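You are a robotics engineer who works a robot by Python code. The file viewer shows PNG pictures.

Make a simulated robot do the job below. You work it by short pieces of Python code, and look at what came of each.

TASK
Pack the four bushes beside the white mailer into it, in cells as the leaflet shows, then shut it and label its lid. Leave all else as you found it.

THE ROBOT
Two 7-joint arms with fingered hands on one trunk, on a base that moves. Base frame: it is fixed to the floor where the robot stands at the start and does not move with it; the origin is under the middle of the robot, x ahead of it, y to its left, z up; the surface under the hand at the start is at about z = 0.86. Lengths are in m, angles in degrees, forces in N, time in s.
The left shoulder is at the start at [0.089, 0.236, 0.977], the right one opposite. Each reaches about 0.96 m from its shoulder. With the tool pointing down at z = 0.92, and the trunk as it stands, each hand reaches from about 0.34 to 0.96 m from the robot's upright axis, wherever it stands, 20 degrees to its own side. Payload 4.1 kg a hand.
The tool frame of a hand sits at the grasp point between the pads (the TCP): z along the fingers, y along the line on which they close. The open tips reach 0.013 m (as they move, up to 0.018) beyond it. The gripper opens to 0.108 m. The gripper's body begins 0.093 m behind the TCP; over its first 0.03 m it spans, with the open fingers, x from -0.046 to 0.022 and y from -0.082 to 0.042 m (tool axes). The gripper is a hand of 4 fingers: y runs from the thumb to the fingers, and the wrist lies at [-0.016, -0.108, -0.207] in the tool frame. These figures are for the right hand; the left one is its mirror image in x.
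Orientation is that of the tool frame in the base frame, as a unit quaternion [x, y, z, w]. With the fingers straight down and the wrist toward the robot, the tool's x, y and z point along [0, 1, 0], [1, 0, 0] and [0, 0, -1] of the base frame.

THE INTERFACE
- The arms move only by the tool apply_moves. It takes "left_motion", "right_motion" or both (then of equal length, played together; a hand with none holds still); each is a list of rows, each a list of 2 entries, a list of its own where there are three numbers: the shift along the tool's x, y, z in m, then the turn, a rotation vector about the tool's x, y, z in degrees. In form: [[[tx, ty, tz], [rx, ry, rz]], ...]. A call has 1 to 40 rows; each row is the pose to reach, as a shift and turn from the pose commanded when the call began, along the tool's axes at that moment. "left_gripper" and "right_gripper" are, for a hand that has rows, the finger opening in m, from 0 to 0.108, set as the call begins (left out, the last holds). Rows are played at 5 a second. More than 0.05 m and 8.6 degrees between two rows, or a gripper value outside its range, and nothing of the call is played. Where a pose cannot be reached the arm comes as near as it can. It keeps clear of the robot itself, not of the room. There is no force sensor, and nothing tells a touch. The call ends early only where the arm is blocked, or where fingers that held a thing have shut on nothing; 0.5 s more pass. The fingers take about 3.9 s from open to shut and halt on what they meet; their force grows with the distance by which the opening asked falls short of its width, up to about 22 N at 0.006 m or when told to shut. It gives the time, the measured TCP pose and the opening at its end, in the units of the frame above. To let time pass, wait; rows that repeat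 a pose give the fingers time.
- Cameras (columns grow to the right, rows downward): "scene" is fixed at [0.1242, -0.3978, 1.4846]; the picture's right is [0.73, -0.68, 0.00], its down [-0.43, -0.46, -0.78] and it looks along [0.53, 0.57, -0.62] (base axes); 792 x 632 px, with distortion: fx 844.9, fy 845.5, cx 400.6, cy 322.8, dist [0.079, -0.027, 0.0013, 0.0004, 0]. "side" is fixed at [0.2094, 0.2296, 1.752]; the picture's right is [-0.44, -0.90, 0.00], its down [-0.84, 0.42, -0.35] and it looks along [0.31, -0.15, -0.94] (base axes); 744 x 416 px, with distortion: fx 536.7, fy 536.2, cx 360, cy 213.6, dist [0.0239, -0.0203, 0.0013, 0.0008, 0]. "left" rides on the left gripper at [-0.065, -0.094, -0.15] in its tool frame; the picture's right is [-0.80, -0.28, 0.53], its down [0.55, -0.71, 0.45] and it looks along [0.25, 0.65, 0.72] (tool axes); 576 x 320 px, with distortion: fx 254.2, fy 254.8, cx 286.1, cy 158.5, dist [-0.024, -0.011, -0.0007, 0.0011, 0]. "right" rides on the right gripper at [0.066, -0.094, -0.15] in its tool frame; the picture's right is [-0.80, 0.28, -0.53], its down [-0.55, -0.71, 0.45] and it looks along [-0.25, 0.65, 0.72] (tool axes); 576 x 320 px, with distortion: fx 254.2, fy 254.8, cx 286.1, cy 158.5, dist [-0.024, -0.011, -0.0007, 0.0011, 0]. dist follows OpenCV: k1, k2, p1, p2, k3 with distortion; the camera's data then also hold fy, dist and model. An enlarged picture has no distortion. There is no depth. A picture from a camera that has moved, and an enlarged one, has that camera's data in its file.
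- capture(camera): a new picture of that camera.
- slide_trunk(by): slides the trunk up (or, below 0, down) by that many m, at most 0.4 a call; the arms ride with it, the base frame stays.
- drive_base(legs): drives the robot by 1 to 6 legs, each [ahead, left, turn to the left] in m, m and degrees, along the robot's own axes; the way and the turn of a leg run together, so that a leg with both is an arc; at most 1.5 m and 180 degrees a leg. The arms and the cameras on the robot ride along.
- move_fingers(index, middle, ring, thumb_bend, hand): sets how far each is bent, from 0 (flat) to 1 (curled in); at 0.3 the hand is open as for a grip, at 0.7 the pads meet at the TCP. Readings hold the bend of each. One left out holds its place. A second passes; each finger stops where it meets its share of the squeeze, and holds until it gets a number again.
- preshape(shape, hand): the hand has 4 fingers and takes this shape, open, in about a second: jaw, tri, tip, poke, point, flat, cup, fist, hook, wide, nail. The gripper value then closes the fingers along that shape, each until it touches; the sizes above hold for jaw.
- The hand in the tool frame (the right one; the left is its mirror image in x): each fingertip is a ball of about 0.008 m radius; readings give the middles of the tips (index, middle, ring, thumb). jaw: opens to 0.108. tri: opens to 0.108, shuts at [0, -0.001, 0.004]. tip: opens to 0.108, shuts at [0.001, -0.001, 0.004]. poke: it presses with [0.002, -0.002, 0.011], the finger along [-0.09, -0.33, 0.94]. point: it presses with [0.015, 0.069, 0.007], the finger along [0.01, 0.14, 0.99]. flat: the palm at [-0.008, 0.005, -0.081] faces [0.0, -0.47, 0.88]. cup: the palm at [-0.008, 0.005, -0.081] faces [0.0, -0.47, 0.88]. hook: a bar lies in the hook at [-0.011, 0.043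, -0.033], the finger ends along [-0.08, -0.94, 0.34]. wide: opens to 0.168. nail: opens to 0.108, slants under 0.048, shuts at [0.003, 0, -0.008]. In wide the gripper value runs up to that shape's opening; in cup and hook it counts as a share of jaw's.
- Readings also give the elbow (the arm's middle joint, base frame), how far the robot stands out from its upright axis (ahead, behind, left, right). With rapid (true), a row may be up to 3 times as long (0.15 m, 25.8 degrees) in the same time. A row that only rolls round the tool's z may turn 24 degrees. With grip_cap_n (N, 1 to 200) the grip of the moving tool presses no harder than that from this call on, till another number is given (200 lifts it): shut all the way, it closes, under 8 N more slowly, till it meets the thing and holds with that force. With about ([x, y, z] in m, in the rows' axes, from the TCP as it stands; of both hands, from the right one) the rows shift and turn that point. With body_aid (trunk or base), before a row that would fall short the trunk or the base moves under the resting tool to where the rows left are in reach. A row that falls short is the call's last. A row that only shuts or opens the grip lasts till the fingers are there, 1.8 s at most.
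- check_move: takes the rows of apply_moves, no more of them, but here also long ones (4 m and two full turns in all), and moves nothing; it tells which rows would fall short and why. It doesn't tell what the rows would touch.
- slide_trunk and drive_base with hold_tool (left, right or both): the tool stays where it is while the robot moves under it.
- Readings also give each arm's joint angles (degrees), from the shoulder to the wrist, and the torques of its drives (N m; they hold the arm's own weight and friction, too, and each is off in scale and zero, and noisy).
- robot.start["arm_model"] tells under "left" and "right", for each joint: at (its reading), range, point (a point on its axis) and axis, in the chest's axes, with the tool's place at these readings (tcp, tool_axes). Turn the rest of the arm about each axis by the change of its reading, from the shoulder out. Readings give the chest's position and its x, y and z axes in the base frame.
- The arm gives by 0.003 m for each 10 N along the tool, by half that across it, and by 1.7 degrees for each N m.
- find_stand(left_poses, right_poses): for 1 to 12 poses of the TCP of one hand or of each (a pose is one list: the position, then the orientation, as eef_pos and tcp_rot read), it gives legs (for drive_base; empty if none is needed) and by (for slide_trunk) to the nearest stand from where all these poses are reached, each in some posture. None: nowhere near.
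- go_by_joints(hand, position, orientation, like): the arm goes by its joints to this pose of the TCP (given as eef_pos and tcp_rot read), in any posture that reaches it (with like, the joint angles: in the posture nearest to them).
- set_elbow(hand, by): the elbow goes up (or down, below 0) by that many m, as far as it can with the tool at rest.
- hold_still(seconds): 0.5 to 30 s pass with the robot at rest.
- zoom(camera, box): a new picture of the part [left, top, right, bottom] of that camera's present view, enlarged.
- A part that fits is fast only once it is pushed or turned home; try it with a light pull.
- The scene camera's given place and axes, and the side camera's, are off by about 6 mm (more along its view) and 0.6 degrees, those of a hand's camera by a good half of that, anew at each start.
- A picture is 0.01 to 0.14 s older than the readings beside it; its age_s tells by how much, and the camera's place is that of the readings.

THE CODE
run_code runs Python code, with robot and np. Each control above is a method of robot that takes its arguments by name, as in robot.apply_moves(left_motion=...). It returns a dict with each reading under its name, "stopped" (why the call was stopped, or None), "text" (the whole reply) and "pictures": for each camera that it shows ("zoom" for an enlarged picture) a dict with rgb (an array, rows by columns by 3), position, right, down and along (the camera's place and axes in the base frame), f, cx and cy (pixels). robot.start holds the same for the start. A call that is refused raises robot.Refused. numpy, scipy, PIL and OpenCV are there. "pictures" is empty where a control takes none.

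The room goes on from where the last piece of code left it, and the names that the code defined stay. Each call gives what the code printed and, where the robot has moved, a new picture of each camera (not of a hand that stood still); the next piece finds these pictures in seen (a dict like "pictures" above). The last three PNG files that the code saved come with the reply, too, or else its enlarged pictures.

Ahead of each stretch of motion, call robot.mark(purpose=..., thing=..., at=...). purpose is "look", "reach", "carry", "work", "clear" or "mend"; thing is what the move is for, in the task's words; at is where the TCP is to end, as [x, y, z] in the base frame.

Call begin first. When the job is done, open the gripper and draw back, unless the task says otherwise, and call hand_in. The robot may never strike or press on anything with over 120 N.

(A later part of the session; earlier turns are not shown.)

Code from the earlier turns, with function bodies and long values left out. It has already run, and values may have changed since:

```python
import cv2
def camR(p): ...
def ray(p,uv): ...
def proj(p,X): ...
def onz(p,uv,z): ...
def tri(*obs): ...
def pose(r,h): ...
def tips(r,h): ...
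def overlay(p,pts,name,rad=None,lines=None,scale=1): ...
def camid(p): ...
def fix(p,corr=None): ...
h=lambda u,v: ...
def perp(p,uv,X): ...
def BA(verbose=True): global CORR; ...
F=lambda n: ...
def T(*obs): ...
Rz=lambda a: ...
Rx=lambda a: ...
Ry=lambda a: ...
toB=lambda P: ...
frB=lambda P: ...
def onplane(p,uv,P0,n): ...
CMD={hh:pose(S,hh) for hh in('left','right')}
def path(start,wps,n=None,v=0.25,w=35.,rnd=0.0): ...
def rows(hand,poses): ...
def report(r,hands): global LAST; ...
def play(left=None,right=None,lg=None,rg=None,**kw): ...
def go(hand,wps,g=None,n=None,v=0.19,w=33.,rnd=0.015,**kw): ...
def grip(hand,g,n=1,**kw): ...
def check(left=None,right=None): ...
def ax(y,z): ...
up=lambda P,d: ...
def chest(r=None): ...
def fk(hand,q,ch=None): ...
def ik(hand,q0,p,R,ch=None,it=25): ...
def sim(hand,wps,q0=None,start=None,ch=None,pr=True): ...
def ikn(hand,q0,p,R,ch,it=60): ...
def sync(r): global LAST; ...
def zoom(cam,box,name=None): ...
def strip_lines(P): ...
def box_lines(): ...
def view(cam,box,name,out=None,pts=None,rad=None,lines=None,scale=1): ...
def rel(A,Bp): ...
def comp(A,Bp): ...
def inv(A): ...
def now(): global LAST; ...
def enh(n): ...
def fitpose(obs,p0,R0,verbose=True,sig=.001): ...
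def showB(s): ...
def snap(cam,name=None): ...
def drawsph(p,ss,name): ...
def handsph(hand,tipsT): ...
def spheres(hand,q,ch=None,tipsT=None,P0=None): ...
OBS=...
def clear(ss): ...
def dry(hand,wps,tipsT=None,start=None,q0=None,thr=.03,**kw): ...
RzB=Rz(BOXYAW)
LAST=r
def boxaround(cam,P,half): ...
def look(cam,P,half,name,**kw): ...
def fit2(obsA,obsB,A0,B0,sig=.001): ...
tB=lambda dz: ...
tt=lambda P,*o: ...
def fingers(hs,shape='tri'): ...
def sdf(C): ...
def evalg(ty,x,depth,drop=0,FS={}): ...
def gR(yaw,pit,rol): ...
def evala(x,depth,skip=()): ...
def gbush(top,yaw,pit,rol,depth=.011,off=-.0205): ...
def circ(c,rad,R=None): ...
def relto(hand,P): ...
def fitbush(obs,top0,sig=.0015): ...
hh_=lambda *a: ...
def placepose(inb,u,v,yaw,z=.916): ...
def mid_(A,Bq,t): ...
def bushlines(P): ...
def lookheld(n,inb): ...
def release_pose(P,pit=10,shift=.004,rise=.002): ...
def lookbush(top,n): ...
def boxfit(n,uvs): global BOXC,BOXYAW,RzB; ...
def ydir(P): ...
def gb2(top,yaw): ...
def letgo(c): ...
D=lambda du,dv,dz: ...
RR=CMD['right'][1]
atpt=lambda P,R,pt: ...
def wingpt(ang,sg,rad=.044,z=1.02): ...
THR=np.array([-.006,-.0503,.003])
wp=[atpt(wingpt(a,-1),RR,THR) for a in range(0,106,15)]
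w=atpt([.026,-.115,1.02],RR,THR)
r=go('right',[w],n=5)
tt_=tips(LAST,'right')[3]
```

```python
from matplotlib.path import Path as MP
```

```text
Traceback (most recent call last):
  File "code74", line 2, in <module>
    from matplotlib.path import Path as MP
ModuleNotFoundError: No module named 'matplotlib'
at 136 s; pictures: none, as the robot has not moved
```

```python
from scipy.spatial import cKDTree
def grid(poly,st=.002):
    P=np.array(poly,np.float32);g=np.array([(a,b) for a in np.arange(P[:,0].min(),P[:,0].max()+1e-6,st) for b in np.arange(P[:,1].min(),P[:,1].max()+1e-6,st)])
    return np.vstack([g[[cv2.pointPolygonTest(P*1000,(float(a*1000),float(b*1000)),False)>=0 for a,b in g]],P])
GW=grid([(.003,0),(.004,.011),(.019,.032),(.063,.059),(.114,.059),(.135,0)]);GL=grid([(0,-.072),(.141,-.072),(.141,.072),(0,.072)]);GF=grid([(0,-.066),(.045,-.066),(.057,-.06),(.063,-.049),(.063,.049),(.057,.06),(.045,.066),(0,.066)])
def lidpt(al,s,d,v):
    a=np.radians(al);s,d,v=np.broadcast_arrays(s,d,v)
    return np.stack([.073-s*np.sin(a)-d*np.cos(a),v,.9325+s*np.cos(a)-d*np.sin(a)],-1)
def panels(al,wl,wr,fl):
    c=lambda x:np.cos(np.radians(x));s=lambda x:np.sin(np.radians(x))
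    return {'lid':lidpt(al,GL[:,0],0,GL[:,1]),'wL':lidpt(al,GW[:,0],GW[:,1]*s(wl),.0722+GW[:,1]*c(wl)),'wR':lidpt(al,GW[:,0],GW[:,1]*s(wr),-.0722-GW[:,1]*c(wr)),'flap':lidpt(al,.141+GF[:,0]*c(fl),GF[:,0]*s(fl),GF[:,1])}
def hsph(hand,P,hs):
    C,rr=fingers(hs)
    if hand=='right':C=C*[-1,1,1]
    return P[0]+P[1].apply(C),rr
PART=['idx']*15+['mid']*15+['ring']*15+['thumb']*15+['palm']*6+['cuff','wrist','cam']
for k in('lid','wingL','wingR'): OBS.pop(k,None)
def gaps(hand,P,hs,st,other=None,thr=.015):
    C,rr=hsph(hand,P,hs);Cb=toB(C);o={}
    for k,pts in panels(*st).items():
        d=cKDTree(pts).query(Cb)[0]-rr-.0015;o[k]=(d.min(),d.argmin())
    o.update(clear(list(zip(C,rr))))
    if other is not None:
        d=(np.linalg.norm(C[:,None]-other[0][None],axis=2)-other[1][None]).min(1)-rr;o['other']=(d.min(),d.argmin())
    return {k:(round(float(d)*1000,1),PART[j]+str(j%15)) for k,(d,j) in o.items() if d<thr}
def armq(hand,P,q0):
    q,e=ik(hand,q0,*P,it=60);c=clear(spheres(hand,q)[:11]);return q,('q',q.round(0).tolist(),round(e,3),'arm',{k:round(float(v[0]),3) for k,v in c.items() if v[0]<.05})
def RRy(yaw,roll,tilt=0): return RzB*Rz(yaw)*Rx(-tilt)*Ry(roll)*ax([1,0,0],[0,1,0])
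supR=(frB([.056,-.008,1.010]),RRy(-60,10))
HS=.0325;THL=np.array([.003,-HS,.003]);FIL=np.array([0,HS,.004])
def holdL(al,ad=(.1,-.8,-.6)):
    t=lidpt(al,.10,.035,.078);f=lidpt(al,.112,-.0145,.038);y=f-t;y/=np.linalg.norm(y);z=np.array(ad)-y*(y@ad)
    return atpt(t,RzB*ax(y,z),THL)
qR,i=armq('right',supR,LAST['right_joint angles']);print('supR',gaps('right',supR,.011,(0,0,58,122)),i)
oR=hsph('right',supR,.011);qL=LAST['left_joint angles']
RL0=holdL(0)[1];print('turn',np.degrees((RL0*CMD['left'][1].inv()).magnitude()),(RzB.inv()*RL0).as_matrix().T)
def flappt(ang,rad=.047,v=.035,al=0): return lidpt(al,.141+rad*np.cos(np.radians(ang)),rad*np.sin(np.radians(ang)),v)
for a in(-25,0,30,60,90,103):
    P=atpt(flappt(a),RL0,FIL);qL,i=armq('left',P,qL);print('flap',a,gaps('left',P,HS,(0,0,58,max(0,a+18)),oR),i)
for a in(-28,0,30,60,84):
    P=atpt(wingpt(a,1,.04,1.03),RL0,THL);qL,i=armq('left',P,qL);print('wing',a,gaps('left',P,HS,(0,max(0,a+13),58,60),oR),i)
for al in(0,15,30,45,52):
    P=holdL(al);qL,i=armq('left',P,qL);print('hold',al,gaps('left',P,HS,(al,96,96,60)),i)
```

```text
supR {'lid': (-1.9, 'idx0'), 'flap': (14.3, 'thumb6')} ('q', [5.0, -14.0, -13.0, 124.0, -164.0, 78.0, -74.0], np.float64(0.318), 'arm', {})
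turn 48.68700993589911 [[ 0.5804  0.5338 -0.615 ]
 [ 0.7643 -0.6176  0.1853]
 [-0.2809 -0.5776 -0.7665]]
flap -25 {'flap': (5.1, 'idx0')} ('q', [55.0, 47.0, -20.0, 106.0, 95.0, -71.0, 31.0], np.float64(0.0), 'arm', {})
flap 0 {'flap': (1.8, 'idx0')} ('q', [54.0, 49.0, -19.0, 110.0, 95.0, -70.0, 34.0], np.float64(0.0), 'arm', {})
flap 30 {'flap': (4.6, 'mid0')} ('q', [51.0, 50.0, -18.0, 115.0, 94.0, -69.0, 36.0], np.float64(0.0), 'arm', {})
flap 60 {'flap': (0.7, 'mid0')} ('q', [48.0, 51.0, -18.0, 119.0, 93.0, -68.0, 38.0], np.float64(0.0), 'arm', {})
flap 90 {'flap': (-2.0, 'mid0')} ('q', [45.0, 51.0, -19.0, 121.0, 91.0, -66.0, 37.0], np.float64(0.0), 'arm', {})
flap 103 {'flap': (-2.6, 'mid0')} ('q', [44.0, 50.0, -19.0, 121.0, 90.0, -66.0, 36.0], np.float64(0.0), 'arm', {})
wing -28 {'wL': (6.9, 'thumb4')} ('q', [52.0, 45.0, -21.0, 95.0, 96.0, -69.0, 17.0], np.float64(0.0), 'arm', {})
wing 0 {'wL': (-2.2, 'thumb0')} ('q', [50.0, 47.0, -21.0, 100.0, 96.0, -69.0, 19.0], np.float64(0.0), 'arm', {})
wing 30 {'lid': (13.4, 'idx0'), 'wL': (-2.4, 'thumb0')} ('q', [48.0, 48.0, -20.0, 104.0, 95.0, -68.0, 22.0], np.float64(0.0), 'arm', {})
wing 60 {'lid': (-1.2, 'idx0'), 'wL': (-2.3, 'thumb0'), 'flap': (8.2, 'idx6')} ('q', [47.0, 48.0, -21.0, 108.0, 93.0, -66.0, 25.0], np.float64(0.0), 'arm', {})
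wing 84 {'lid': (-6.3, 'idx0'), 'wL': (-1.8, 'thumb0'), 'flap': (3.6, 'idx6')} ('q', [47.0, 47.0, -22.0, 110.0, 91.0, -66.0, 28.0], np.float64(0.0), 'arm', {})
hold 0 {'lid': (-2.1, 'idx0'), 'wL': (-1.6, 'thumb0'), 'flap': (6.6, 'idx4')} ('q', [48.0, 47.0, -22.0, 109.0, 92.0, -66.0, 27.0], np.float64(0.0), 'arm', {})
hold 15 {'lid': (-1.8, 'idx0'), 'wL': (-1.5, 'thumb0'), 'flap': (7.6, 'idx4')} ('q', [40.0, 48.0, -19.0, 118.0, 87.0, -58.0, 21.0], np.float64(0.0), 'arm', {})
hold 30 {'lid': (-1.3, 'idx0'), 'wL': (-1.3, 'thumb0'), 'flap': (9.0, 'idx4')} ('q', [32.0, 47.0, -16.0, 124.0, 87.0, -51.0, 10.0], np.float64(0.0), 'arm', {})
hold 45 {'lid': (-0.7, 'idx0'), 'wL': (-1.0, 'thumb0'), 'flap': (10.2, 'idx2')} ('q', [25.0, 45.0, -13.0, 126.0, 93.0, -47.0, -8.0], np.float64(0.0), 'arm', {})
hold 52 {'lid': (-0.4, 'idx0'), 'wL': (-0.9, 'thumb0'), 'flap': (10.6, 'idx2')} ('q', [23.0, 44.0, -12.0, 125.0, 98.0, -47.0, -19.0], np.float64(0.0), 'arm', {})
at 136 s; pictures: none, as the robot has not moved
```

```python
HSR=.025;THR2=np.array([-.002,-HSR,.003]);FIR=np.array([0,HSR,.004])
R30=RRy(-30,15)
def wpt(al,s,r_,ang,sg): return lidpt(al,s,r_*np.sin(np.radians(ang)),sg*(.0722+r_*np.cos(np.radians(ang))))
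supR=atpt([.002,-.057,1.030],R30,THR2)
wpR=[atpt([.012,-.135,1.028],RRy(-15,20),THR2),atpt([.003,-.105,1.030],R30,THR2),supR]
qs=sim('right',wpR)
for P,wr in zip(wpR,(58,58,90)): print(gaps('right',P,HSR,(0,0,wr,120),hsph('left',CMD['left'],.019)),toB(P[0]+P[1].apply([[.0095,HSR,.004],[-.0095,HSR,.004]])))
for wr in(80,85,90,95): print(wr,gaps('right',supR,HSR,(0,0,wr,120)))
f0=toB(supR[0]+supR[1].apply(FIR));print(f0)
holdR=lambda al:atpt(lidpt(al,f0[2]-.9325+.018*al/52,.073-f0[0],f0[1]+.002*min(1,al/10)),R30,FIR)
sim('right',[holdR(a) for a in(0,25,52)],q0=qs[-1],start=supR)
for al in(0,15,30,45,52): print(al,gaps('right',holdR(al),HSR,(al,93,93,60),hsph('left',holdL(al),HS)),armq('right',holdR(al),qs[-1])[1][-1])
check(right=wpR+[holdR(25),holdR(52)])
```

```text
right [ 0.444 -0.032  1.021] [  27.   54.  -24.  113. -118.   29.  -72.] err 0.0001 elbow [ 0.   -0.37  0.96] wrist [ 0.26 -0.17  1.04]
right [ 0.437 -0.006  1.025] [  21.   36.  -13.  129. -154.   52.  -56.] err 0.0001 elbow [ 0.01 -0.29  0.87] wrist [ 0.22 -0.09  1.04]
right [0.444 0.042 1.025] [  23.   29.  -17.  129. -161.   57.  -55.] err 0.0001 elbow [ 0.03 -0.25  0.85] wrist [ 0.23 -0.05  1.04]
{} [[ 0.0614 -0.1472  1.0217]
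 [ 0.0552 -0.1455  1.0039]]
{'wR': (10.8, 'thumb0')} [[ 0.0479 -0.1298  1.0282]
 [ 0.0436 -0.1273  1.0098]]
{'wR': (-2.2, 'mid0'), 'flap': (10.9, 'thumb0')} [[ 0.0469 -0.0818  1.0282]
 [ 0.0426 -0.0793  1.0098]]
80 {'wR': (-7.3, 'mid0'), 'flap': (10.9, 'thumb0')}
85 {'wR': (-4.8, 'mid0'), 'flap': (10.9, 'thumb0')}
90 {'wR': (-2.2, 'mid0'), 'flap': (10.9, 'thumb0')}
95 {'wR': (0.4, 'mid0'), 'flap': (10.9, 'thumb0')}
[ 0.0448 -0.0805  1.019 ]
right [0.444 0.042 1.025] [  23.   29.  -17.  129. -161.   57.  -55.] err 0.0 elbow [ 0.03 -0.25  0.85] wrist [ 0.23 -0.05  1.04]
right [0.408 0.05  1.013] [  18.   28.  -17.  135. -164.   58.  -56.] err 0.0 elbow [ 0.   -0.24  0.84] wrist [ 0.19 -0.04  1.03]
right [0.374 0.056 0.981] [   7.   22.  -15.  137. -164.   54.  -66.] err 0.0001 elbow [-0.06 -0.2   0.8 ] wrist [ 0.16 -0.03  0.99]
0 {'wR': (-0.6, 'mid0')} {}
15 {'wR': (-2.5, 'mid0')} {}
30 {'lid': (13.8, 'idx0'), 'wR': (-2.3, 'mid0')} {}
45 {'lid': (12.4, 'idx0'), 'wR': (-2.3, 'mid0'), 'flap': (7.8, 'thumb4')} {}
52 {'lid': (11.9, 'idx0'), 'wR': (-2.2, 'mid0'), 'flap': (0.2, 'thumb3')} {}
every row is in reach
right fingertips at the last pose, as now bent (base frame): [[0.416, 0.026, 0.977], [0.412, 0.029, 0.959], [0.325, 0.019, 0.957], [0.338, 0.09, 0.989]]
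at 136 s; pictures: scene, side
```

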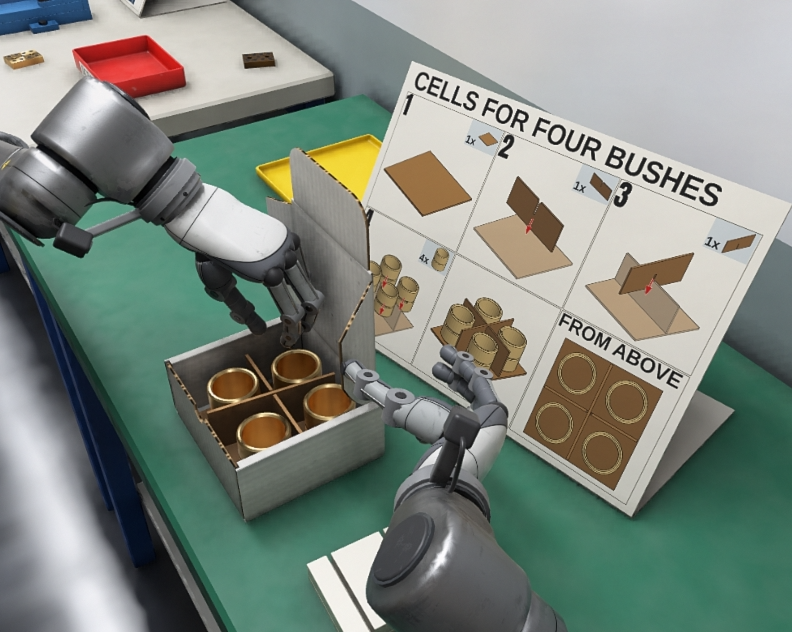

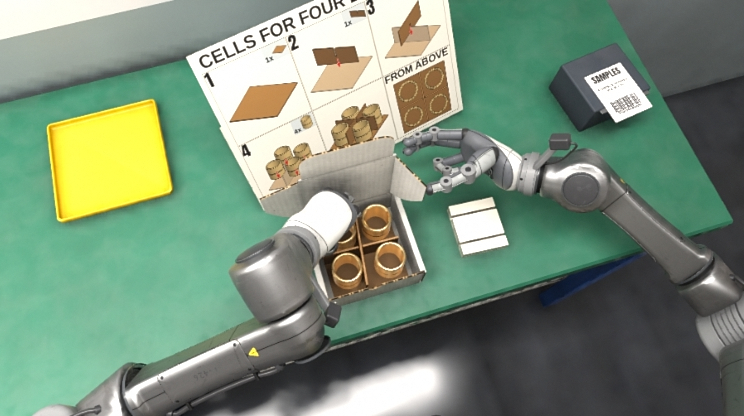

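```python
HSR=.022;THR2=np.array([-.001,-HSR,.003]);FIR=np.array([0,HSR,.004])
R30=RRy(-23,15,12)
print((RzB.inv()*R30).as_matrix().T)
supR=atpt([.003,-.063,1.028],R30,THR2)
wpR=[atpt([.022,-.135,1.026],RRy(-10,20,5),THR2),atpt([.004,-.112,1.028],R30,THR2),supR]
qs=sim('right',wpR)
for wr in(85,90,95): print(wr,gaps('right',supR,HSR,(0,0,wr,120)))
pr=path(CMD['right'],wpR,n=14,v=.1,w=33,rnd=.006)
for i,P in enumerate(pr): print(i,toB(P[0]).round(3),gaps('right',P,max(HSR,.0505-.0028*(i+1)),(0,0,58,0)))
```

```text
[[ 0.3167  0.0837  0.9448]
 [ 0.8681 -0.427  -0.2532]
 [ 0.3822  0.9004 -0.2079]]
right [ 0.452 -0.031  1.02 ] [  33.   57.  -30.  109. -105.   29.  -85.] err 0.0002 elbow [ 0.02 -0.38  0.99] wrist [ 0.28 -0.19  1.06]
right [ 0.436 -0.01   1.024] [  31.   50.  -21.  125. -141.   53.  -57.] err 0.0001 elbow [ 0.03 -0.36  0.96] wrist [ 0.24 -0.12  1.08]
right [0.443 0.039 1.024] [  35.   43.  -24.  126. -148.   60.  -55.] err 0.0001 elbow [ 0.07 -0.32  0.94] wrist [ 0.24 -0.07  1.08]
85 {'wR': (-3.9, 'idx0'), 'flap': (14.6, 'thumb0')}
90 {'wR': (-1.4, 'idx0'), 'flap': (14.6, 'thumb0')}
95 {'wR': (1.0, 'idx0'), 'flap': (14.6, 'thumb0')}
0 [ 0.073 -0.119  1.005] {'wR': (4.2, 'thumb0')}
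1 [ 0.068 -0.123  1.007] {'wR': (5.8, 'thumb0')}
2 [ 0.06  -0.129  1.011] {'wR': (9.8, 'thumb0')}
3 [ 0.05  -0.136  1.016] {}
4 [ 0.042 -0.14   1.019] {}
5 [ 0.036 -0.137  1.021] {}
6 [ 0.031 -0.132  1.022] {}
7 [ 0.026 -0.127  1.023] {'wR': (14.4, 'thumb0')}
8 [ 0.022 -0.119  1.024] {'wR': (12.6, 'thumb0')}
9 [ 0.022 -0.107  1.024] {'wR': (8.4, 'mid0')}
10 [ 0.022 -0.095  1.024] {'wR': (-2.5, 'mid0')}
11 [ 0.021 -0.084  1.024] {'wR': (-8.2, 'mid1')}
12 [ 0.021 -0.077  1.024] {'wR': (-9.0, 'idx2')}
13 [ 0.021 -0.075  1.024] {'wR': (-8.4, 'mid3')}
at 136 s; pictures: none, as the robot has not moved
```

```python
robot.mark(purpose='work',thing="mailer lid's right wing, held in",at=supR[0].tolist())
r=play(right=pr,rg=.028)
print(r['right_fingertips'],toB(tips(r,'right')))
look('side',frB([0.03,-.06,1.02]),.06,'a',scale=2);look('scene',frB([0.05,0,1.0]),.14,'b')
```

```text
t 139.2 right [0.4427 0.0376 1.0251] err mm [-0.5 -1.1  1.1] deg [ 0.09 -0.15 -0.28] w 0.0281 q [35.7, 44.6, -25.3, 127.3, -148.1, 59.7, -52.0]
[[0.0089, 0.0227, 0.003], [-0.0088, 0.0224, 0.0035], [-0.0265, -0.0076, -0.059], [-0.0008, -0.0237, 0.0031]] [[ 0.0446 -0.0826  1.0272]
 [ 0.039  -0.0834  1.0104]
 [-0.0168 -0.1281  1.0141]
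 [ 0.0014 -0.0633  1.0297]]
at 139 s; pictures: scene, right, side, a.png, b.png
```

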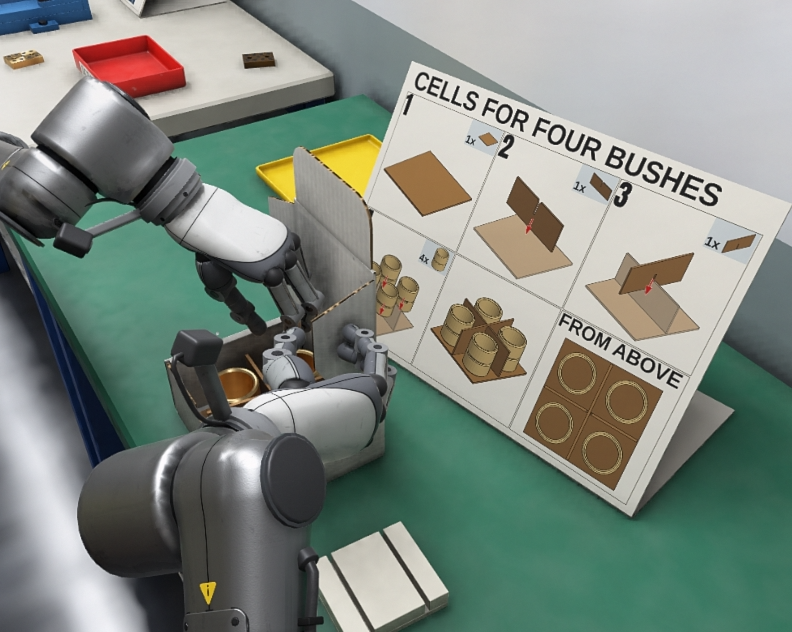

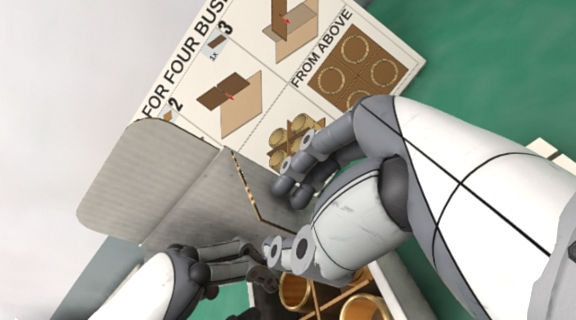

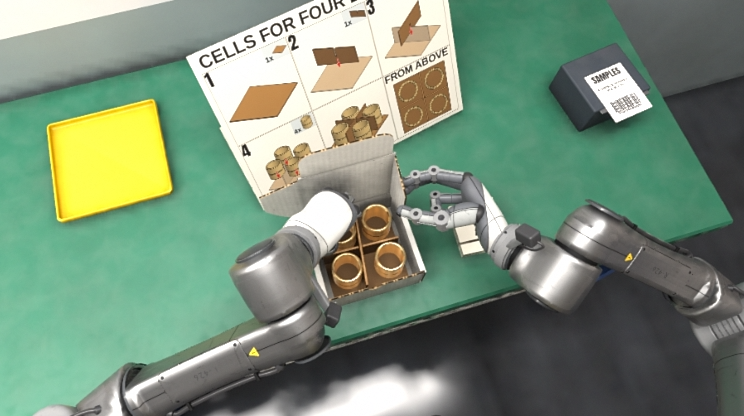

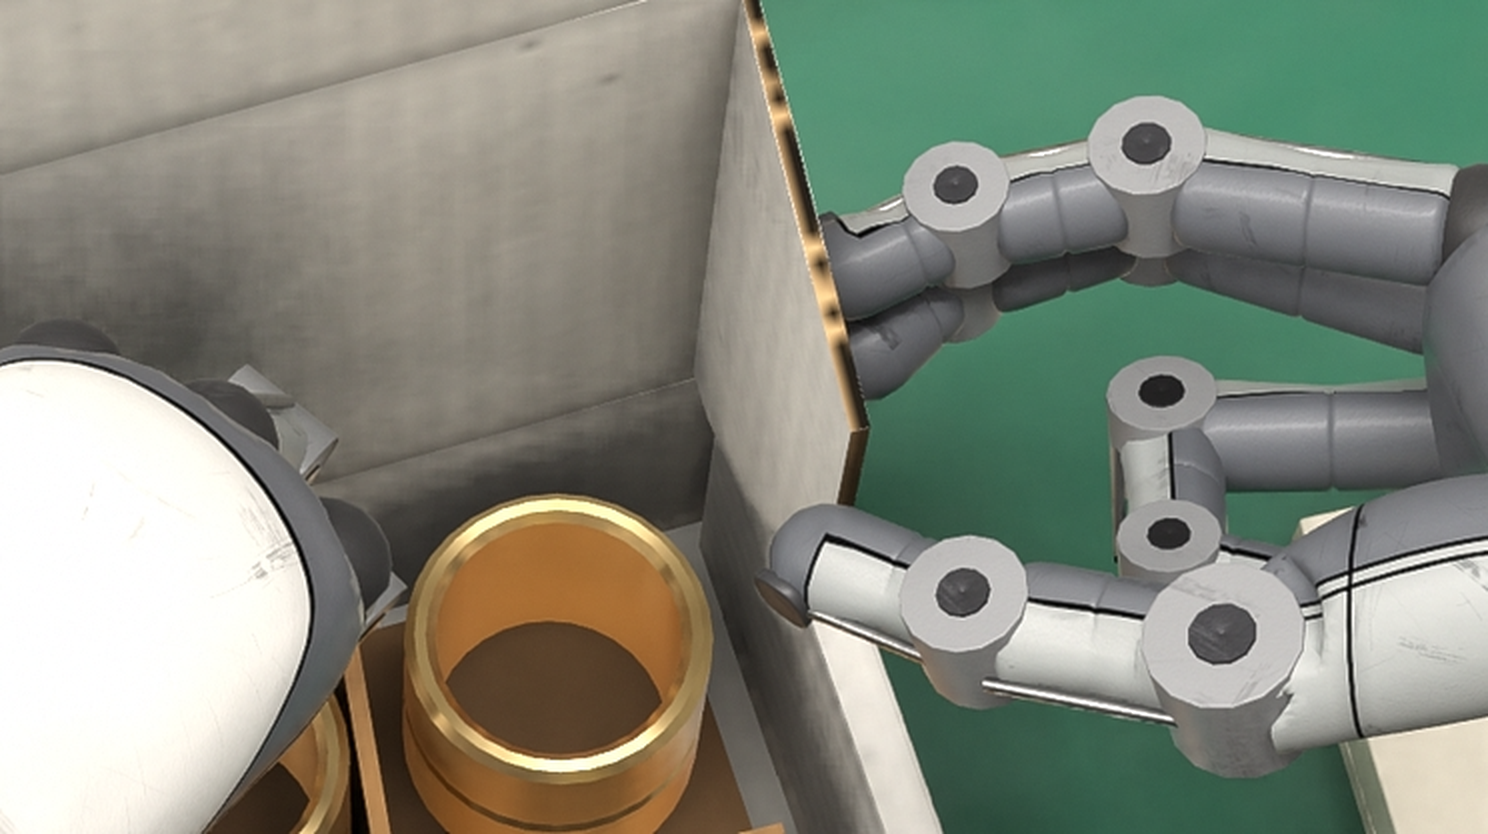

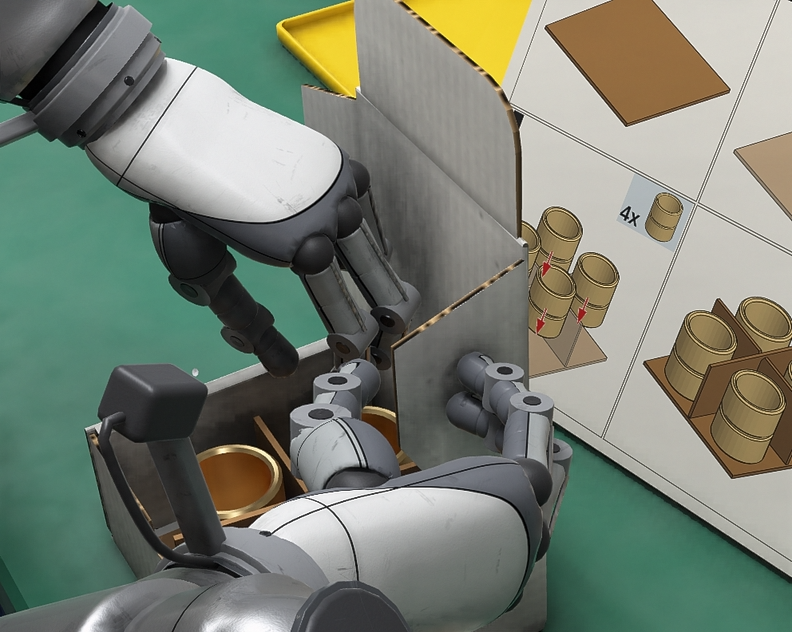

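```python
print('wing tip',toB(T(('a',h(859,428)),('b',(393,346)))[0]))
c=CMD['left'];oR=hsph('right',CMD['right'],HSR)
def scan(hand,ps,hs,st,other=None,thr=.015):
    w={}
    for i,P in enumerate(ps):
        for k,(d,pn) in gaps(hand,P,hs(i) if callable(hs) else hs,st(i) if callable(st) else st,other(i) if callable(other) else other,thr).items():
            if d<w.get(k,(99,))[0]: w[k]=(d,pn,i)
    print(hand,len(ps),w)
wl=[(frB([.0,.06,1.02]),c[1]),atpt([.04,.04,1.16],RL0,FIL),atpt([.098,.035,1.165],RL0,FIL),atpt(flappt(-28),RL0,FIL)]
pl=path(c,wl,v=.15,w=30,rnd=.012)
scan('left',pl,lambda i:min(HS,.019+.003*(i+1)),(0,0,90,0),oR,.03);dry('left',wl)
```

```text
wing tip [ 0.0148 -0.0693  1.046 ]
left 19 {'lid': (8.1, 'ring14', 0), 'wL': (23.5, 'palm3', 0), 'flap': (7.3, 'idx0', 18), 'wallL': (20.9, 'thumb0', 0)}
left q [ 56.  48. -21. 106.  96. -69.  30.] ikerr 0.0002 elbow [0.34 0.57 1.06] {'wallB': (0.0286, 'sph', 24, 'row', 0), 'wallL': (0.0208, 'sph', 40, 'row', 0)}
at 139 s; pictures: none, as the robot has not moved
```

```python
robot.mark(purpose='reach',thing="mailer lid's tuck flap",at=wl[-1][0].tolist())
r=play(left=pl,lg=.049)
print(r['left_fingertips'],toB(tips(r,'left')))
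wf=[atpt(flappt(a,al=2),RL0,FIL) for a in(0,20,40,60)]
robot.mark(purpose='work',thing="mailer lid's tuck flap, creased",at=atpt(flappt(103),RL0,FIL)[0].tolist())
r=go('left',wf,n=8,rnd=.004)
print(toB(tips(r,'left')),toB(tips(r,'right')))
look('side',frB([0.03,0,1.04]),.10,'a',scale=2);look('scene',frB([0.05,0,1.05]),.12,'b')
```

```text
t 143.2 left [0.5168 0.1603 1.114 ] err mm [ 1.4 -0.1  2. ] deg [ 0.35 -0.17  0.09] w 0.0487 q [56.0, 48.6, -21.4, 106.5, 95.2, -69.2, 31.0]
[[-0.0091, 0.0315, 0.004], [0.0094, 0.0322, 0.0042], [0.0271, -0.0075, -0.0592], [0.003, -0.0336, 0.0031]] [[0.0905 0.0308 1.1222]
 [0.1017 0.0402 1.1109]
 [0.0993 0.1106 1.1417]
 [0.0479 0.0781 1.1036]]
t 145.3 left [0.4472 0.1749 1.0952] err mm [-0.7  2.6  2.7] deg [ 0.35 -0.17  0.09] w 0.0487 q [48.2, 52.7, -19.3, 121.5, 92.6, -66.0, 38.9]
[[ 0.0194  0.0332  1.1034]
 [ 0.0306  0.0426  1.0921]
 [ 0.0282  0.113   1.1229]
 [-0.0231  0.0804  1.0848]] [[ 0.0447 -0.082   1.0274]
 [ 0.0389 -0.0834  1.0107]
 [-0.0167 -0.1285  1.0143]
 [ 0.004  -0.0653  1.0291]]
at 145 s; pictures: scene, left, side, a.png, b.png
```

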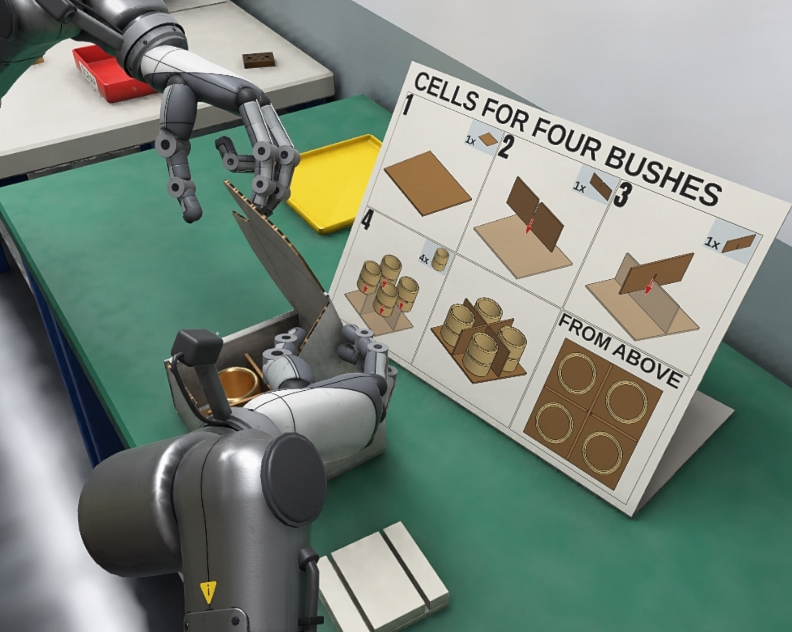

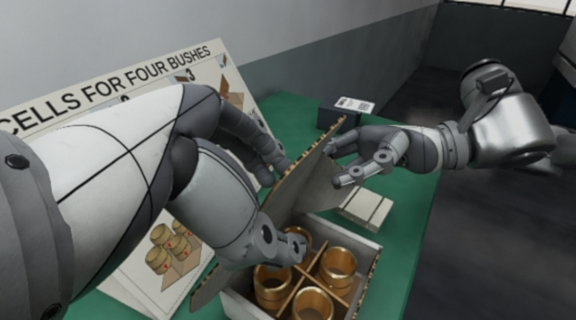

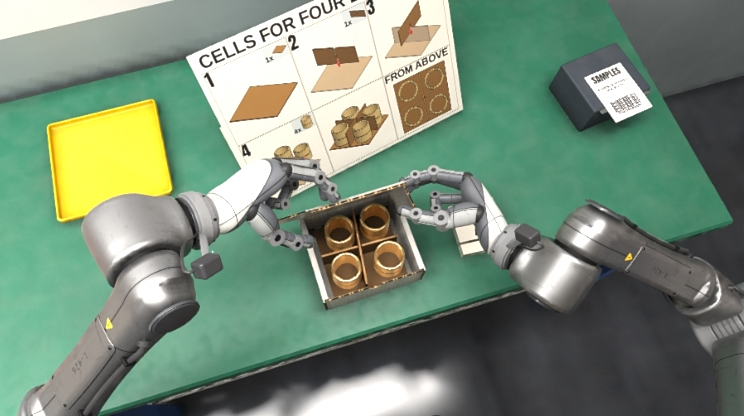

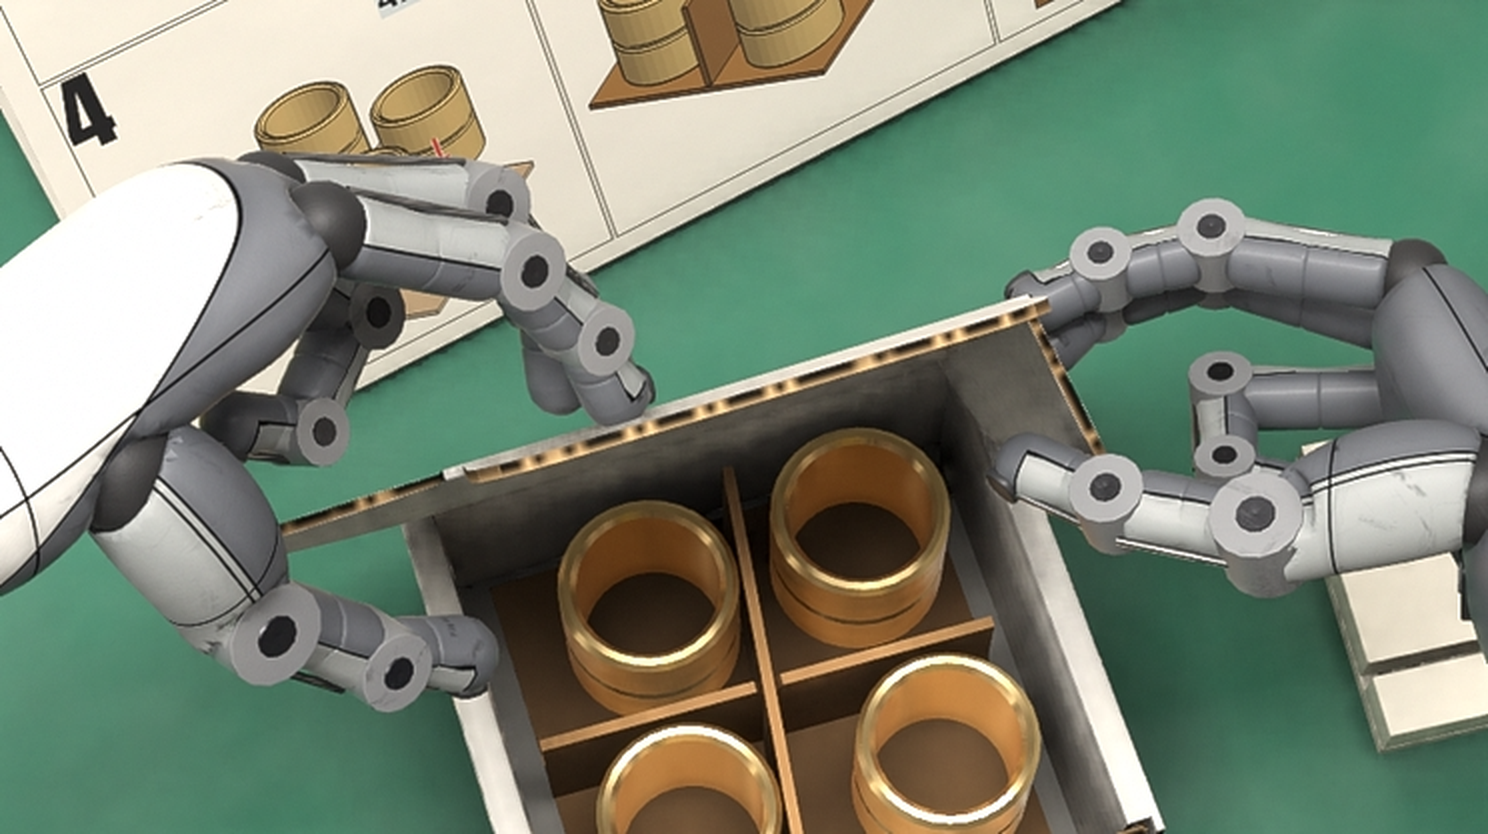

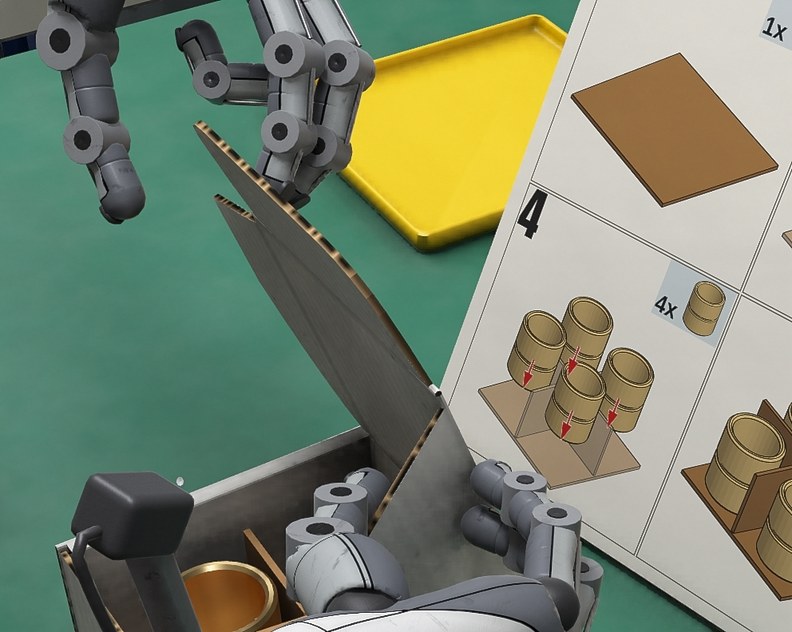

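```python
print('lid corner',toB(T(('a',h(1046,299)),('b',(437,392)))[0]),'Lwing tip',toB(T(('a',h(281,530)),('b',(216,197)))[0]))
def outl(st):
    al,wl,wr,fl=st;c=lambda x:np.cos(np.radians(x));s=lambda x:np.sin(np.radians(x))
    W=np.array([(.003,0),(.004,.011),(.019,.032),(.063,.059),(.114,.059),(.135,0)]);Lq=np.array([(0,-.072),(.141,-.072),(.141,.072),(0,.072)]);Fq=np.array([(0,-.066),(.045,-.066),(.057,-.06),(.063,-.049),(.063,.049),(.057,.06),(.045,.066),(0,.066)])
    return [frB(x) for x in(lidpt(al,Lq[:,0],0,Lq[:,1]),lidpt(al,W[:,0],W[:,1]*s(wl),.0722+W[:,1]*c(wl)),lidpt(al,W[:,0],W[:,1]*s(wr),-.0722-W[:,1]*c(wr)),lidpt(al,.141+Fq[:,0]*c(fl),Fq[:,0]*s(fl),Fq[:,1]))]
st=(19,0,86,3)
look('right',frB([0.02,-.04,1.02]),.10,'a',scale=2,lines=outl(st));look('left',frB([0.02,-.05,1.0]),.09,'b',scale=2);look('side',frB([0.02,-.07,1.0]),.05,'c',scale=2)
```

```text
lid corner [ 0.0289 -0.0723  1.0688] Lwing tip [0.0287 0.1132 1.0521]
at 145 s; pictures: a.png, b.png, c.png
```

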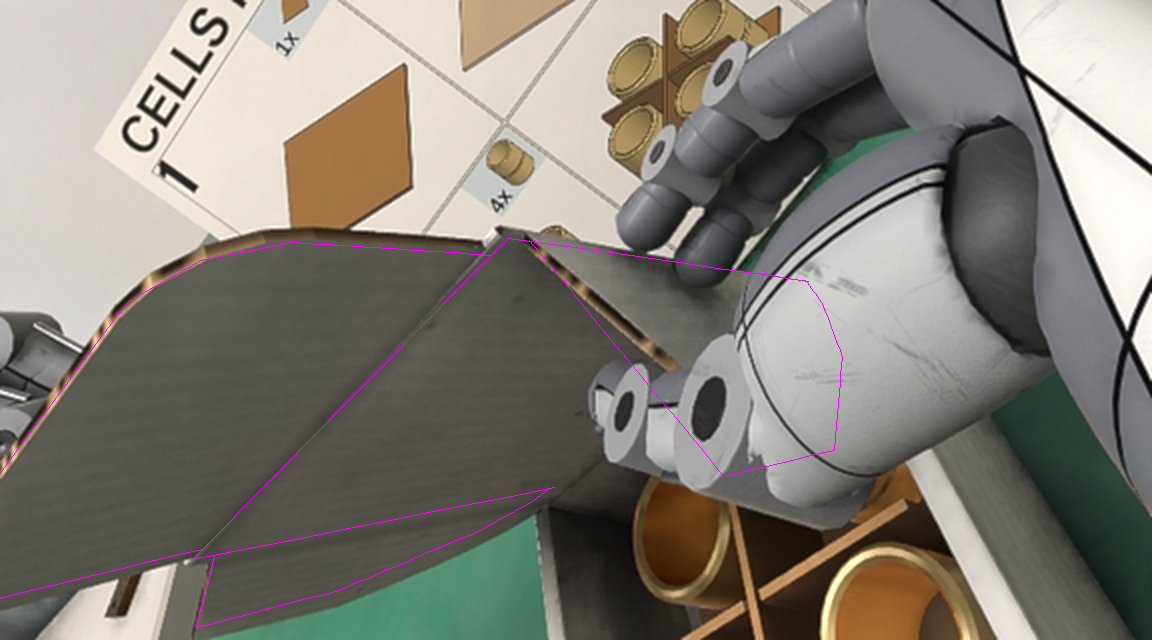

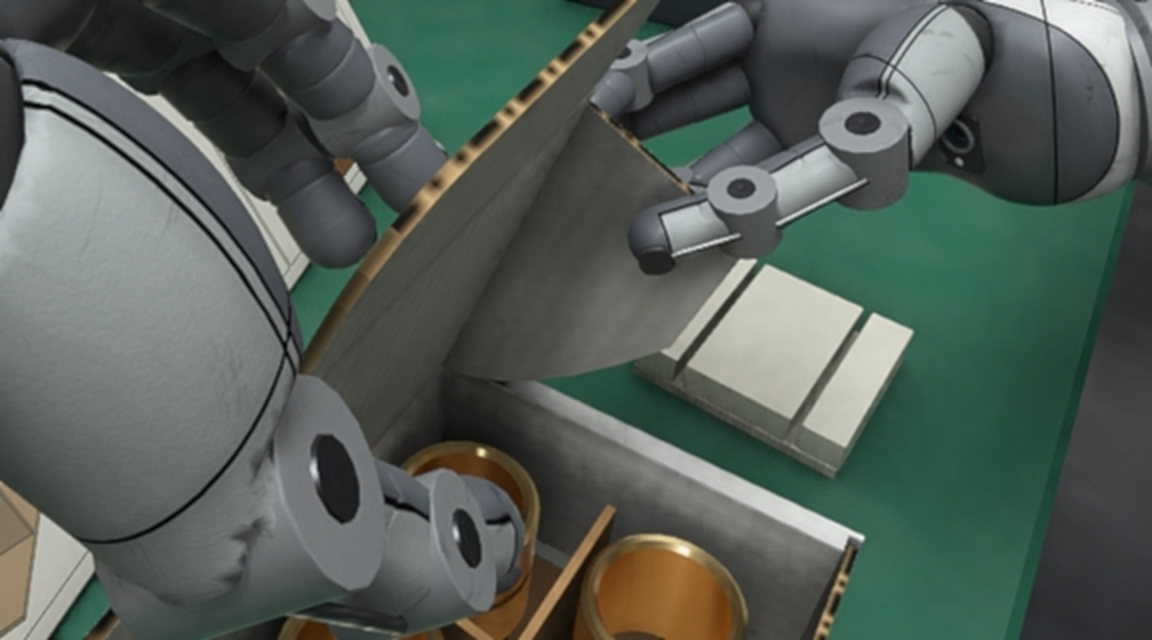

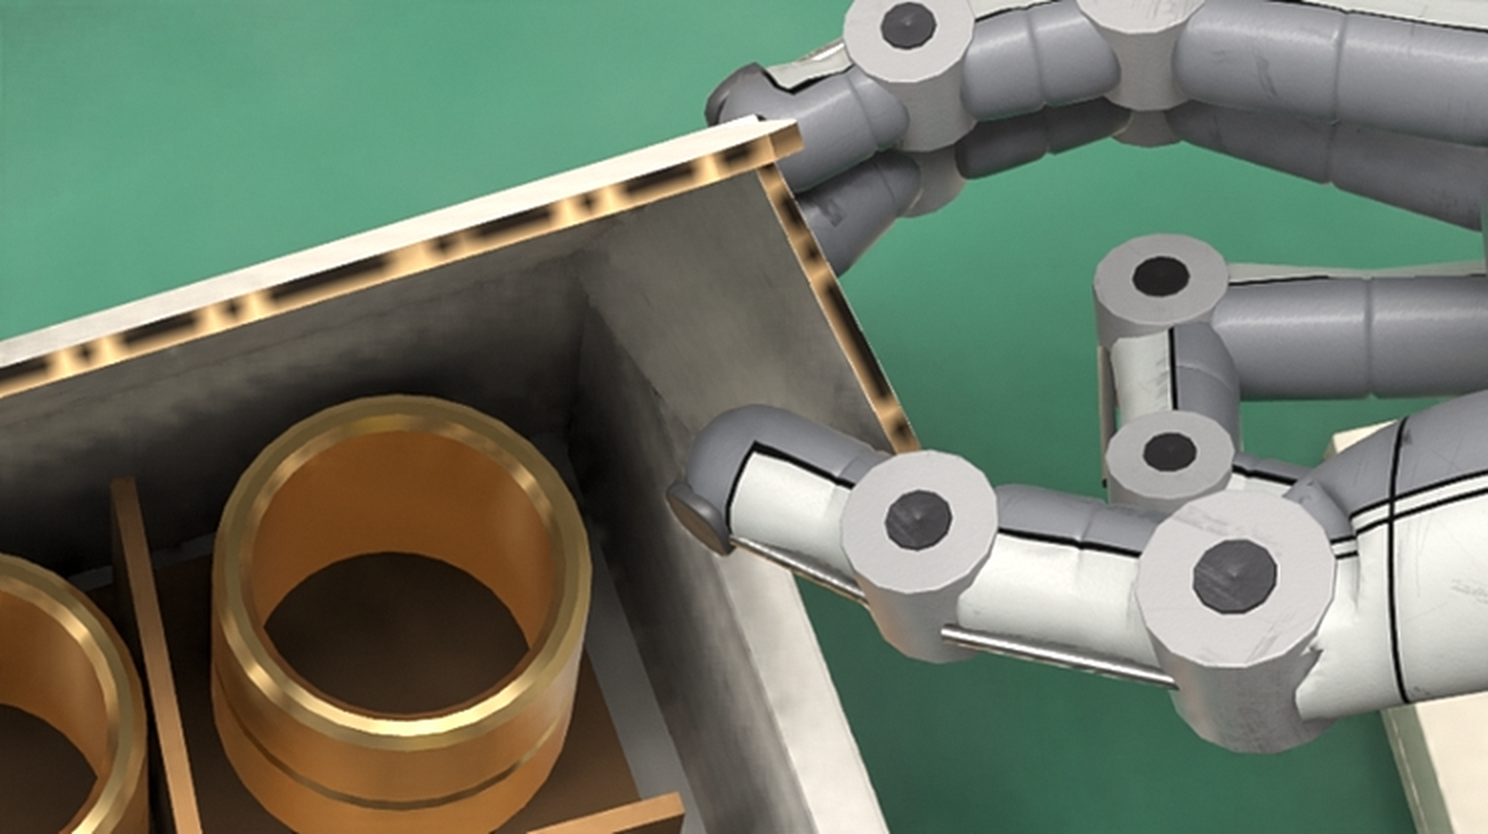

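```python
thumbR=lambda hs:np.array([-np.interp(hs,[.007,.02,.05,.061],[-.001,.001,.006,.007]),-hs,.003])
res=[]
trees={wr:cKDTree(panels(3,0,wr,0)['wR']) for wr in(35,45,58)};tf=cKDTree(np.vstack([panels(3,0,58,f)['flap'] for f in(60,80,100,115,130)]));tl_=cKDTree(panels(3,0,58,0)['lid'])
for hs in(.022,.035,.05):
 for yaw in(-25,-35,-45,-55):
  for tilt in(12,25,38):
   for roll in(-10,5,20):
    for s_ in(.085,.11):
        P=atpt(lidpt(3,s_,.0105,-.056),RRy(yaw,roll,tilt),thumbR(hs));C,rr=hsph('right',P,hs);Cb=toB(C)
        dw=[(trees[w].query(Cb)[0]-rr-.0015).min() for w in trees];df=(tf.query(Cb)[0]-rr-.0015).min();dl=(tl_.query(Cb[:45])[0]-rr[:45]-.0015).min()
        db=min(v[0] for v in clear(list(zip(C,rr))).values())
        if max(dw)>0.0 and min(df,db,dl)>.006:
            q,e,m,el=ikn('right',LAST['right_joint angles'],*P,chest())
            res.append((hs,yaw,tilt,roll,s_,np.round(np.array(dw)*1000).tolist(),round(df*1000),round(db*1000),q.round().tolist(),round(m)))
for x in res:
    if x[-1]>=5 and x[1]>=-45: print(x)
```

```text
at 145 s; pictures: none, as the robot has not moved
```

```python
for x in res[:20]: print(x)
for hs,yaw,tilt,roll,s_,v_ in[(.05,-45,25,5,.11,-.05),(.05,-45,38,20,.11,-.05),(.035,-45,38,20,.12,-.045),(.022,-35,38,20,.12,-.045),(.05,-55,38,20,.11,-.045),(.05,-55,25,20,.10,-.045),(.05,-55,25,40,.10,-.045),(.011,-55,25,20,.10,-.0),(.011,-55,38,20,.09,-.0)]:
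    P=atpt(lidpt(3,s_,.0105,v_),RRy(yaw,roll,tilt),thumbR(hs));q,e,m,el=ikn('right',LAST['right_joint angles'],*P,chest())
    print((hs,yaw,tilt,roll,s_,v_),q.round(),round(e,3),round(m),el.round(2));print('   ',gaps('right',P,hs,(3,0,58,120)),gaps('right',P,hs,(3,0,40,90)))
```

```text
(0.05, -45, 12, -10, 0.085, [0.0, -9.0, -13.0], 7, 81, [18.0, -11.0, 6.0, 122.0, -164.0, 54.0, -122.0], 0)
(0.05, -45, 25, 5, 0.11, -0.05) [  81.   53.  -70.  121. -154.   78.  -16.] 0.0 10 [ 0.18 -0.32  1.19]
    {'lid': (-1.6, 'thumb0'), 'wR': (1.3, 'thumb7'), 'flap': (-7.5, 'thumb6')} {'lid': (-1.6, 'thumb0'), 'wR': (-1.0, 'ring4'), 'flap': (1.5, 'thumb6')}
(0.05, -45, 38, 20, 0.11, -0.05) [  93.   51.  -78.  111. -129.   79.  -15.] 0.0 33 [ 0.2  -0.29  1.25]
    {'lid': (-3.3, 'thumb0'), 'wR': (2.9, 'thumb7'), 'flap': (-8.1, 'thumb6')} {'lid': (-3.3, 'thumb0'), 'wR': (-8.1, 'ring4'), 'flap': (-3.4, 'thumb7')}
(0.035, -45, 38, 20, 0.12, -0.045) [  97.   50.  -80.  112. -126.   80.  -12.] 0.0 32 [ 0.21 -0.27  1.27]
    {'lid': (-1.6, 'thumb0'), 'wR': (-1.6, 'ring6'), 'flap': (-8.4, 'thumb2')} {'lid': (-1.6, 'thumb0'), 'wR': (-7.6, 'ring8'), 'flap': (-8.9, 'thumb6')}
(0.022, -35, 38, 20, 0.12, -0.045) [  88.   52.  -69.  113. -128.   77.  -26.] 0.0 31 [ 0.2  -0.3   1.23]
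    {'lid': (-0.0, 'thumb0'), 'wR': (-3.0, 'ring7'), 'flap': (-8.9, 'thumb2')} {'lid': (-0.0, 'thumb0'), 'wR': (-8.3, 'ring9'), 'flap': (-8.2, 'thumb6')}
(0.05, -55, 38, 20, 0.11, -0.045) [ 104.   47.  -90.  110. -124.   82.    1.] 0.0 33 [ 0.21 -0.24  1.3 ]
    {'lid': (-3.4, 'thumb0'), 'wR': (-6.2, 'ring4'), 'flap': (-8.3, 'thumb4')} {'lid': (-3.4, 'thumb0'), 'wR': (-7.8, 'ring8'), 'flap': (-9.1, 'thumb7')}
(0.05, -55, 25, 20, 0.1, -0.045) [  99.   47.  -90.  117. -140.   83.   15.] 0.0 24 [ 0.22 -0.26  1.27]
    {'lid': (-2.5, 'thumb0'), 'wR': (-7.0, 'ring4'), 'flap': (-8.9, 'thumb7')} {'lid': (-2.5, 'thumb0'), 'wR': (-7.6, 'ring8'), 'flap': (5.8, 'thumb8')}
(0.05, -55, 25, 40, 0.1, -0.045) [  92.   48.  -81.  114. -129.   82.   20.] 0.0 30 [ 0.21 -0.28  1.24]
    {'lid': (-3.1, 'thumb0'), 'wR': (-8.0, 'ring7'), 'flap': (-7.0, 'thumb7')} {'lid': (-3.1, 'thumb0'), 'wR': (0.4, 'ring9'), 'flap': (8.7, 'thumb8')}
(0.011, -55, 25, 20, 0.1, -0.0) [ 111.   33.  -98.  112. -131.   82.   26.] 0.0 32 [ 0.25 -0.15  1.33]
    {'lid': (-8.0, 'idx2'), 'wR': (10.8, 'idx13'), 'flap': (-10.8, 'thumb6')} {'lid': (-8.0, 'idx2'), 'flap': (-9.9, 'thumb11')}
(0.011, -55, 38, 20, 0.09, -0.0) [ 110.   34.  -96.  105. -119.   82.   10.] 0.0 33 [ 0.25 -0.16  1.32]
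    {'lid': (-8.5, 'idx2'), 'wR': (11.2, 'idx13'), 'flap': (-9.5, 'thumb7')} {'lid': (-8.5, 'idx2'), 'flap': (-15.3, 'thumb12')}
at 145 s; pictures: none, as the robot has not moved
```

```python
for wr in(66,70,74):
    overlay(F('c'),None,'w%d'%wr,lines=outl((18.3,0,wr,3)))
MID=np.array([0,0,.0035])
pinR=lambda al:atpt(wpt(al,.09,.041,40,-1),RzB*Ry(10-al)*RzB.inv()*RRy(-28,5,12),MID)
c=CMD['right']
wp=[(c[0]+RzB.apply([-.012,-.008,0.001]),c[1]),(c[0]+RzB.apply([-.010,-.026,-.004]),mid_(c[1],pinR(18.3)[1],.5)),pinR(18.3)]
pr=path(c,wp,n=8,v=.05,w=33,rnd=.004)
for P in pr: print(toB(P[0]).round(3),[gaps('right',P,HSR,(18.3,0,w,3)) for w in(70,58,45)])
print(gaps('right',pinR(18.3),.009,(18.3,0,40,3)),gaps('right',pinR(3),.009,(3,0,40,120)));sim('right',[pinR(18.3),pinR(3)])
```

```text
[ 0.019 -0.076  1.024] [{'lid': (0.1, 'idx0'), 'wR': (-2.7, 'mid0')}, {'lid': (0.1, 'idx0'), 'wR': (-5.6, 'mid0')}, {'lid': (0.1, 'idx0'), 'wR': (-8.2, 'mid0')}]
[ 0.014 -0.08   1.025] [{'lid': (4.2, 'idx0'), 'wR': (-0.9, 'mid0')}, {'lid': (4.2, 'idx0'), 'wR': (-5.1, 'mid0')}, {'lid': (4.2, 'idx0'), 'wR': (-8.1, 'mid0')}]
[ 0.01  -0.085  1.024] [{'lid': (10.2, 'idx0'), 'wR': (2.7, 'mid0')}, {'lid': (10.2, 'idx0'), 'wR': (-2.6, 'mid0')}, {'lid': (10.2, 'idx0'), 'wR': (-8.2, 'mid0')}]
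[ 0.01  -0.092  1.023] [{'wR': (-2.1, 'thumb2')}, {'wR': (3.6, 'mid0')}, {'wR': (-3.3, 'mid0')}]
[ 0.011 -0.098  1.02 ] [{'wR': (-7.9, 'thumb2')}, {'wR': (2.9, 'thumb2')}, {'wR': (2.6, 'mid0')}]
[ 0.014 -0.103  1.016] [{'wR': (-8.9, 'thumb0')}, {'wR': (-0.8, 'thumb2')}, {'wR': (7.8, 'mid0')}]
[ 0.017 -0.106  1.012] [{'wR': (-6.1, 'thumb0')}, {'wR': (-3.1, 'thumb1')}, {'wR': (8.2, 'thumb0')}]
[ 0.018 -0.107  1.01 ] [{'wR': (-5.2, 'thumb0')}, {'wR': (-4.0, 'thumb1')}, {'wR': (7.2, 'thumb0')}]
{'wR': (-2.4, 'mid0')} {'wR': (-2.4, 'mid0')}
right [0.435 0.008 1.01 ] [  22.   41.  -20.  130. -164.   47.  -63.] err 0.0002 elbow [ 0.01 -0.31  0.89] wrist [ 0.22 -0.08  1.02]
right [0.457 0.004 1.022] [  33.   43.  -20.  125. -148.   61.  -61.] err 0.0002 elbow [ 0.06 -0.32  0.93] wrist [ 0.25 -0.09  1.08]
at 145 s; pictures: w66.png, w70.png, w74.png
```

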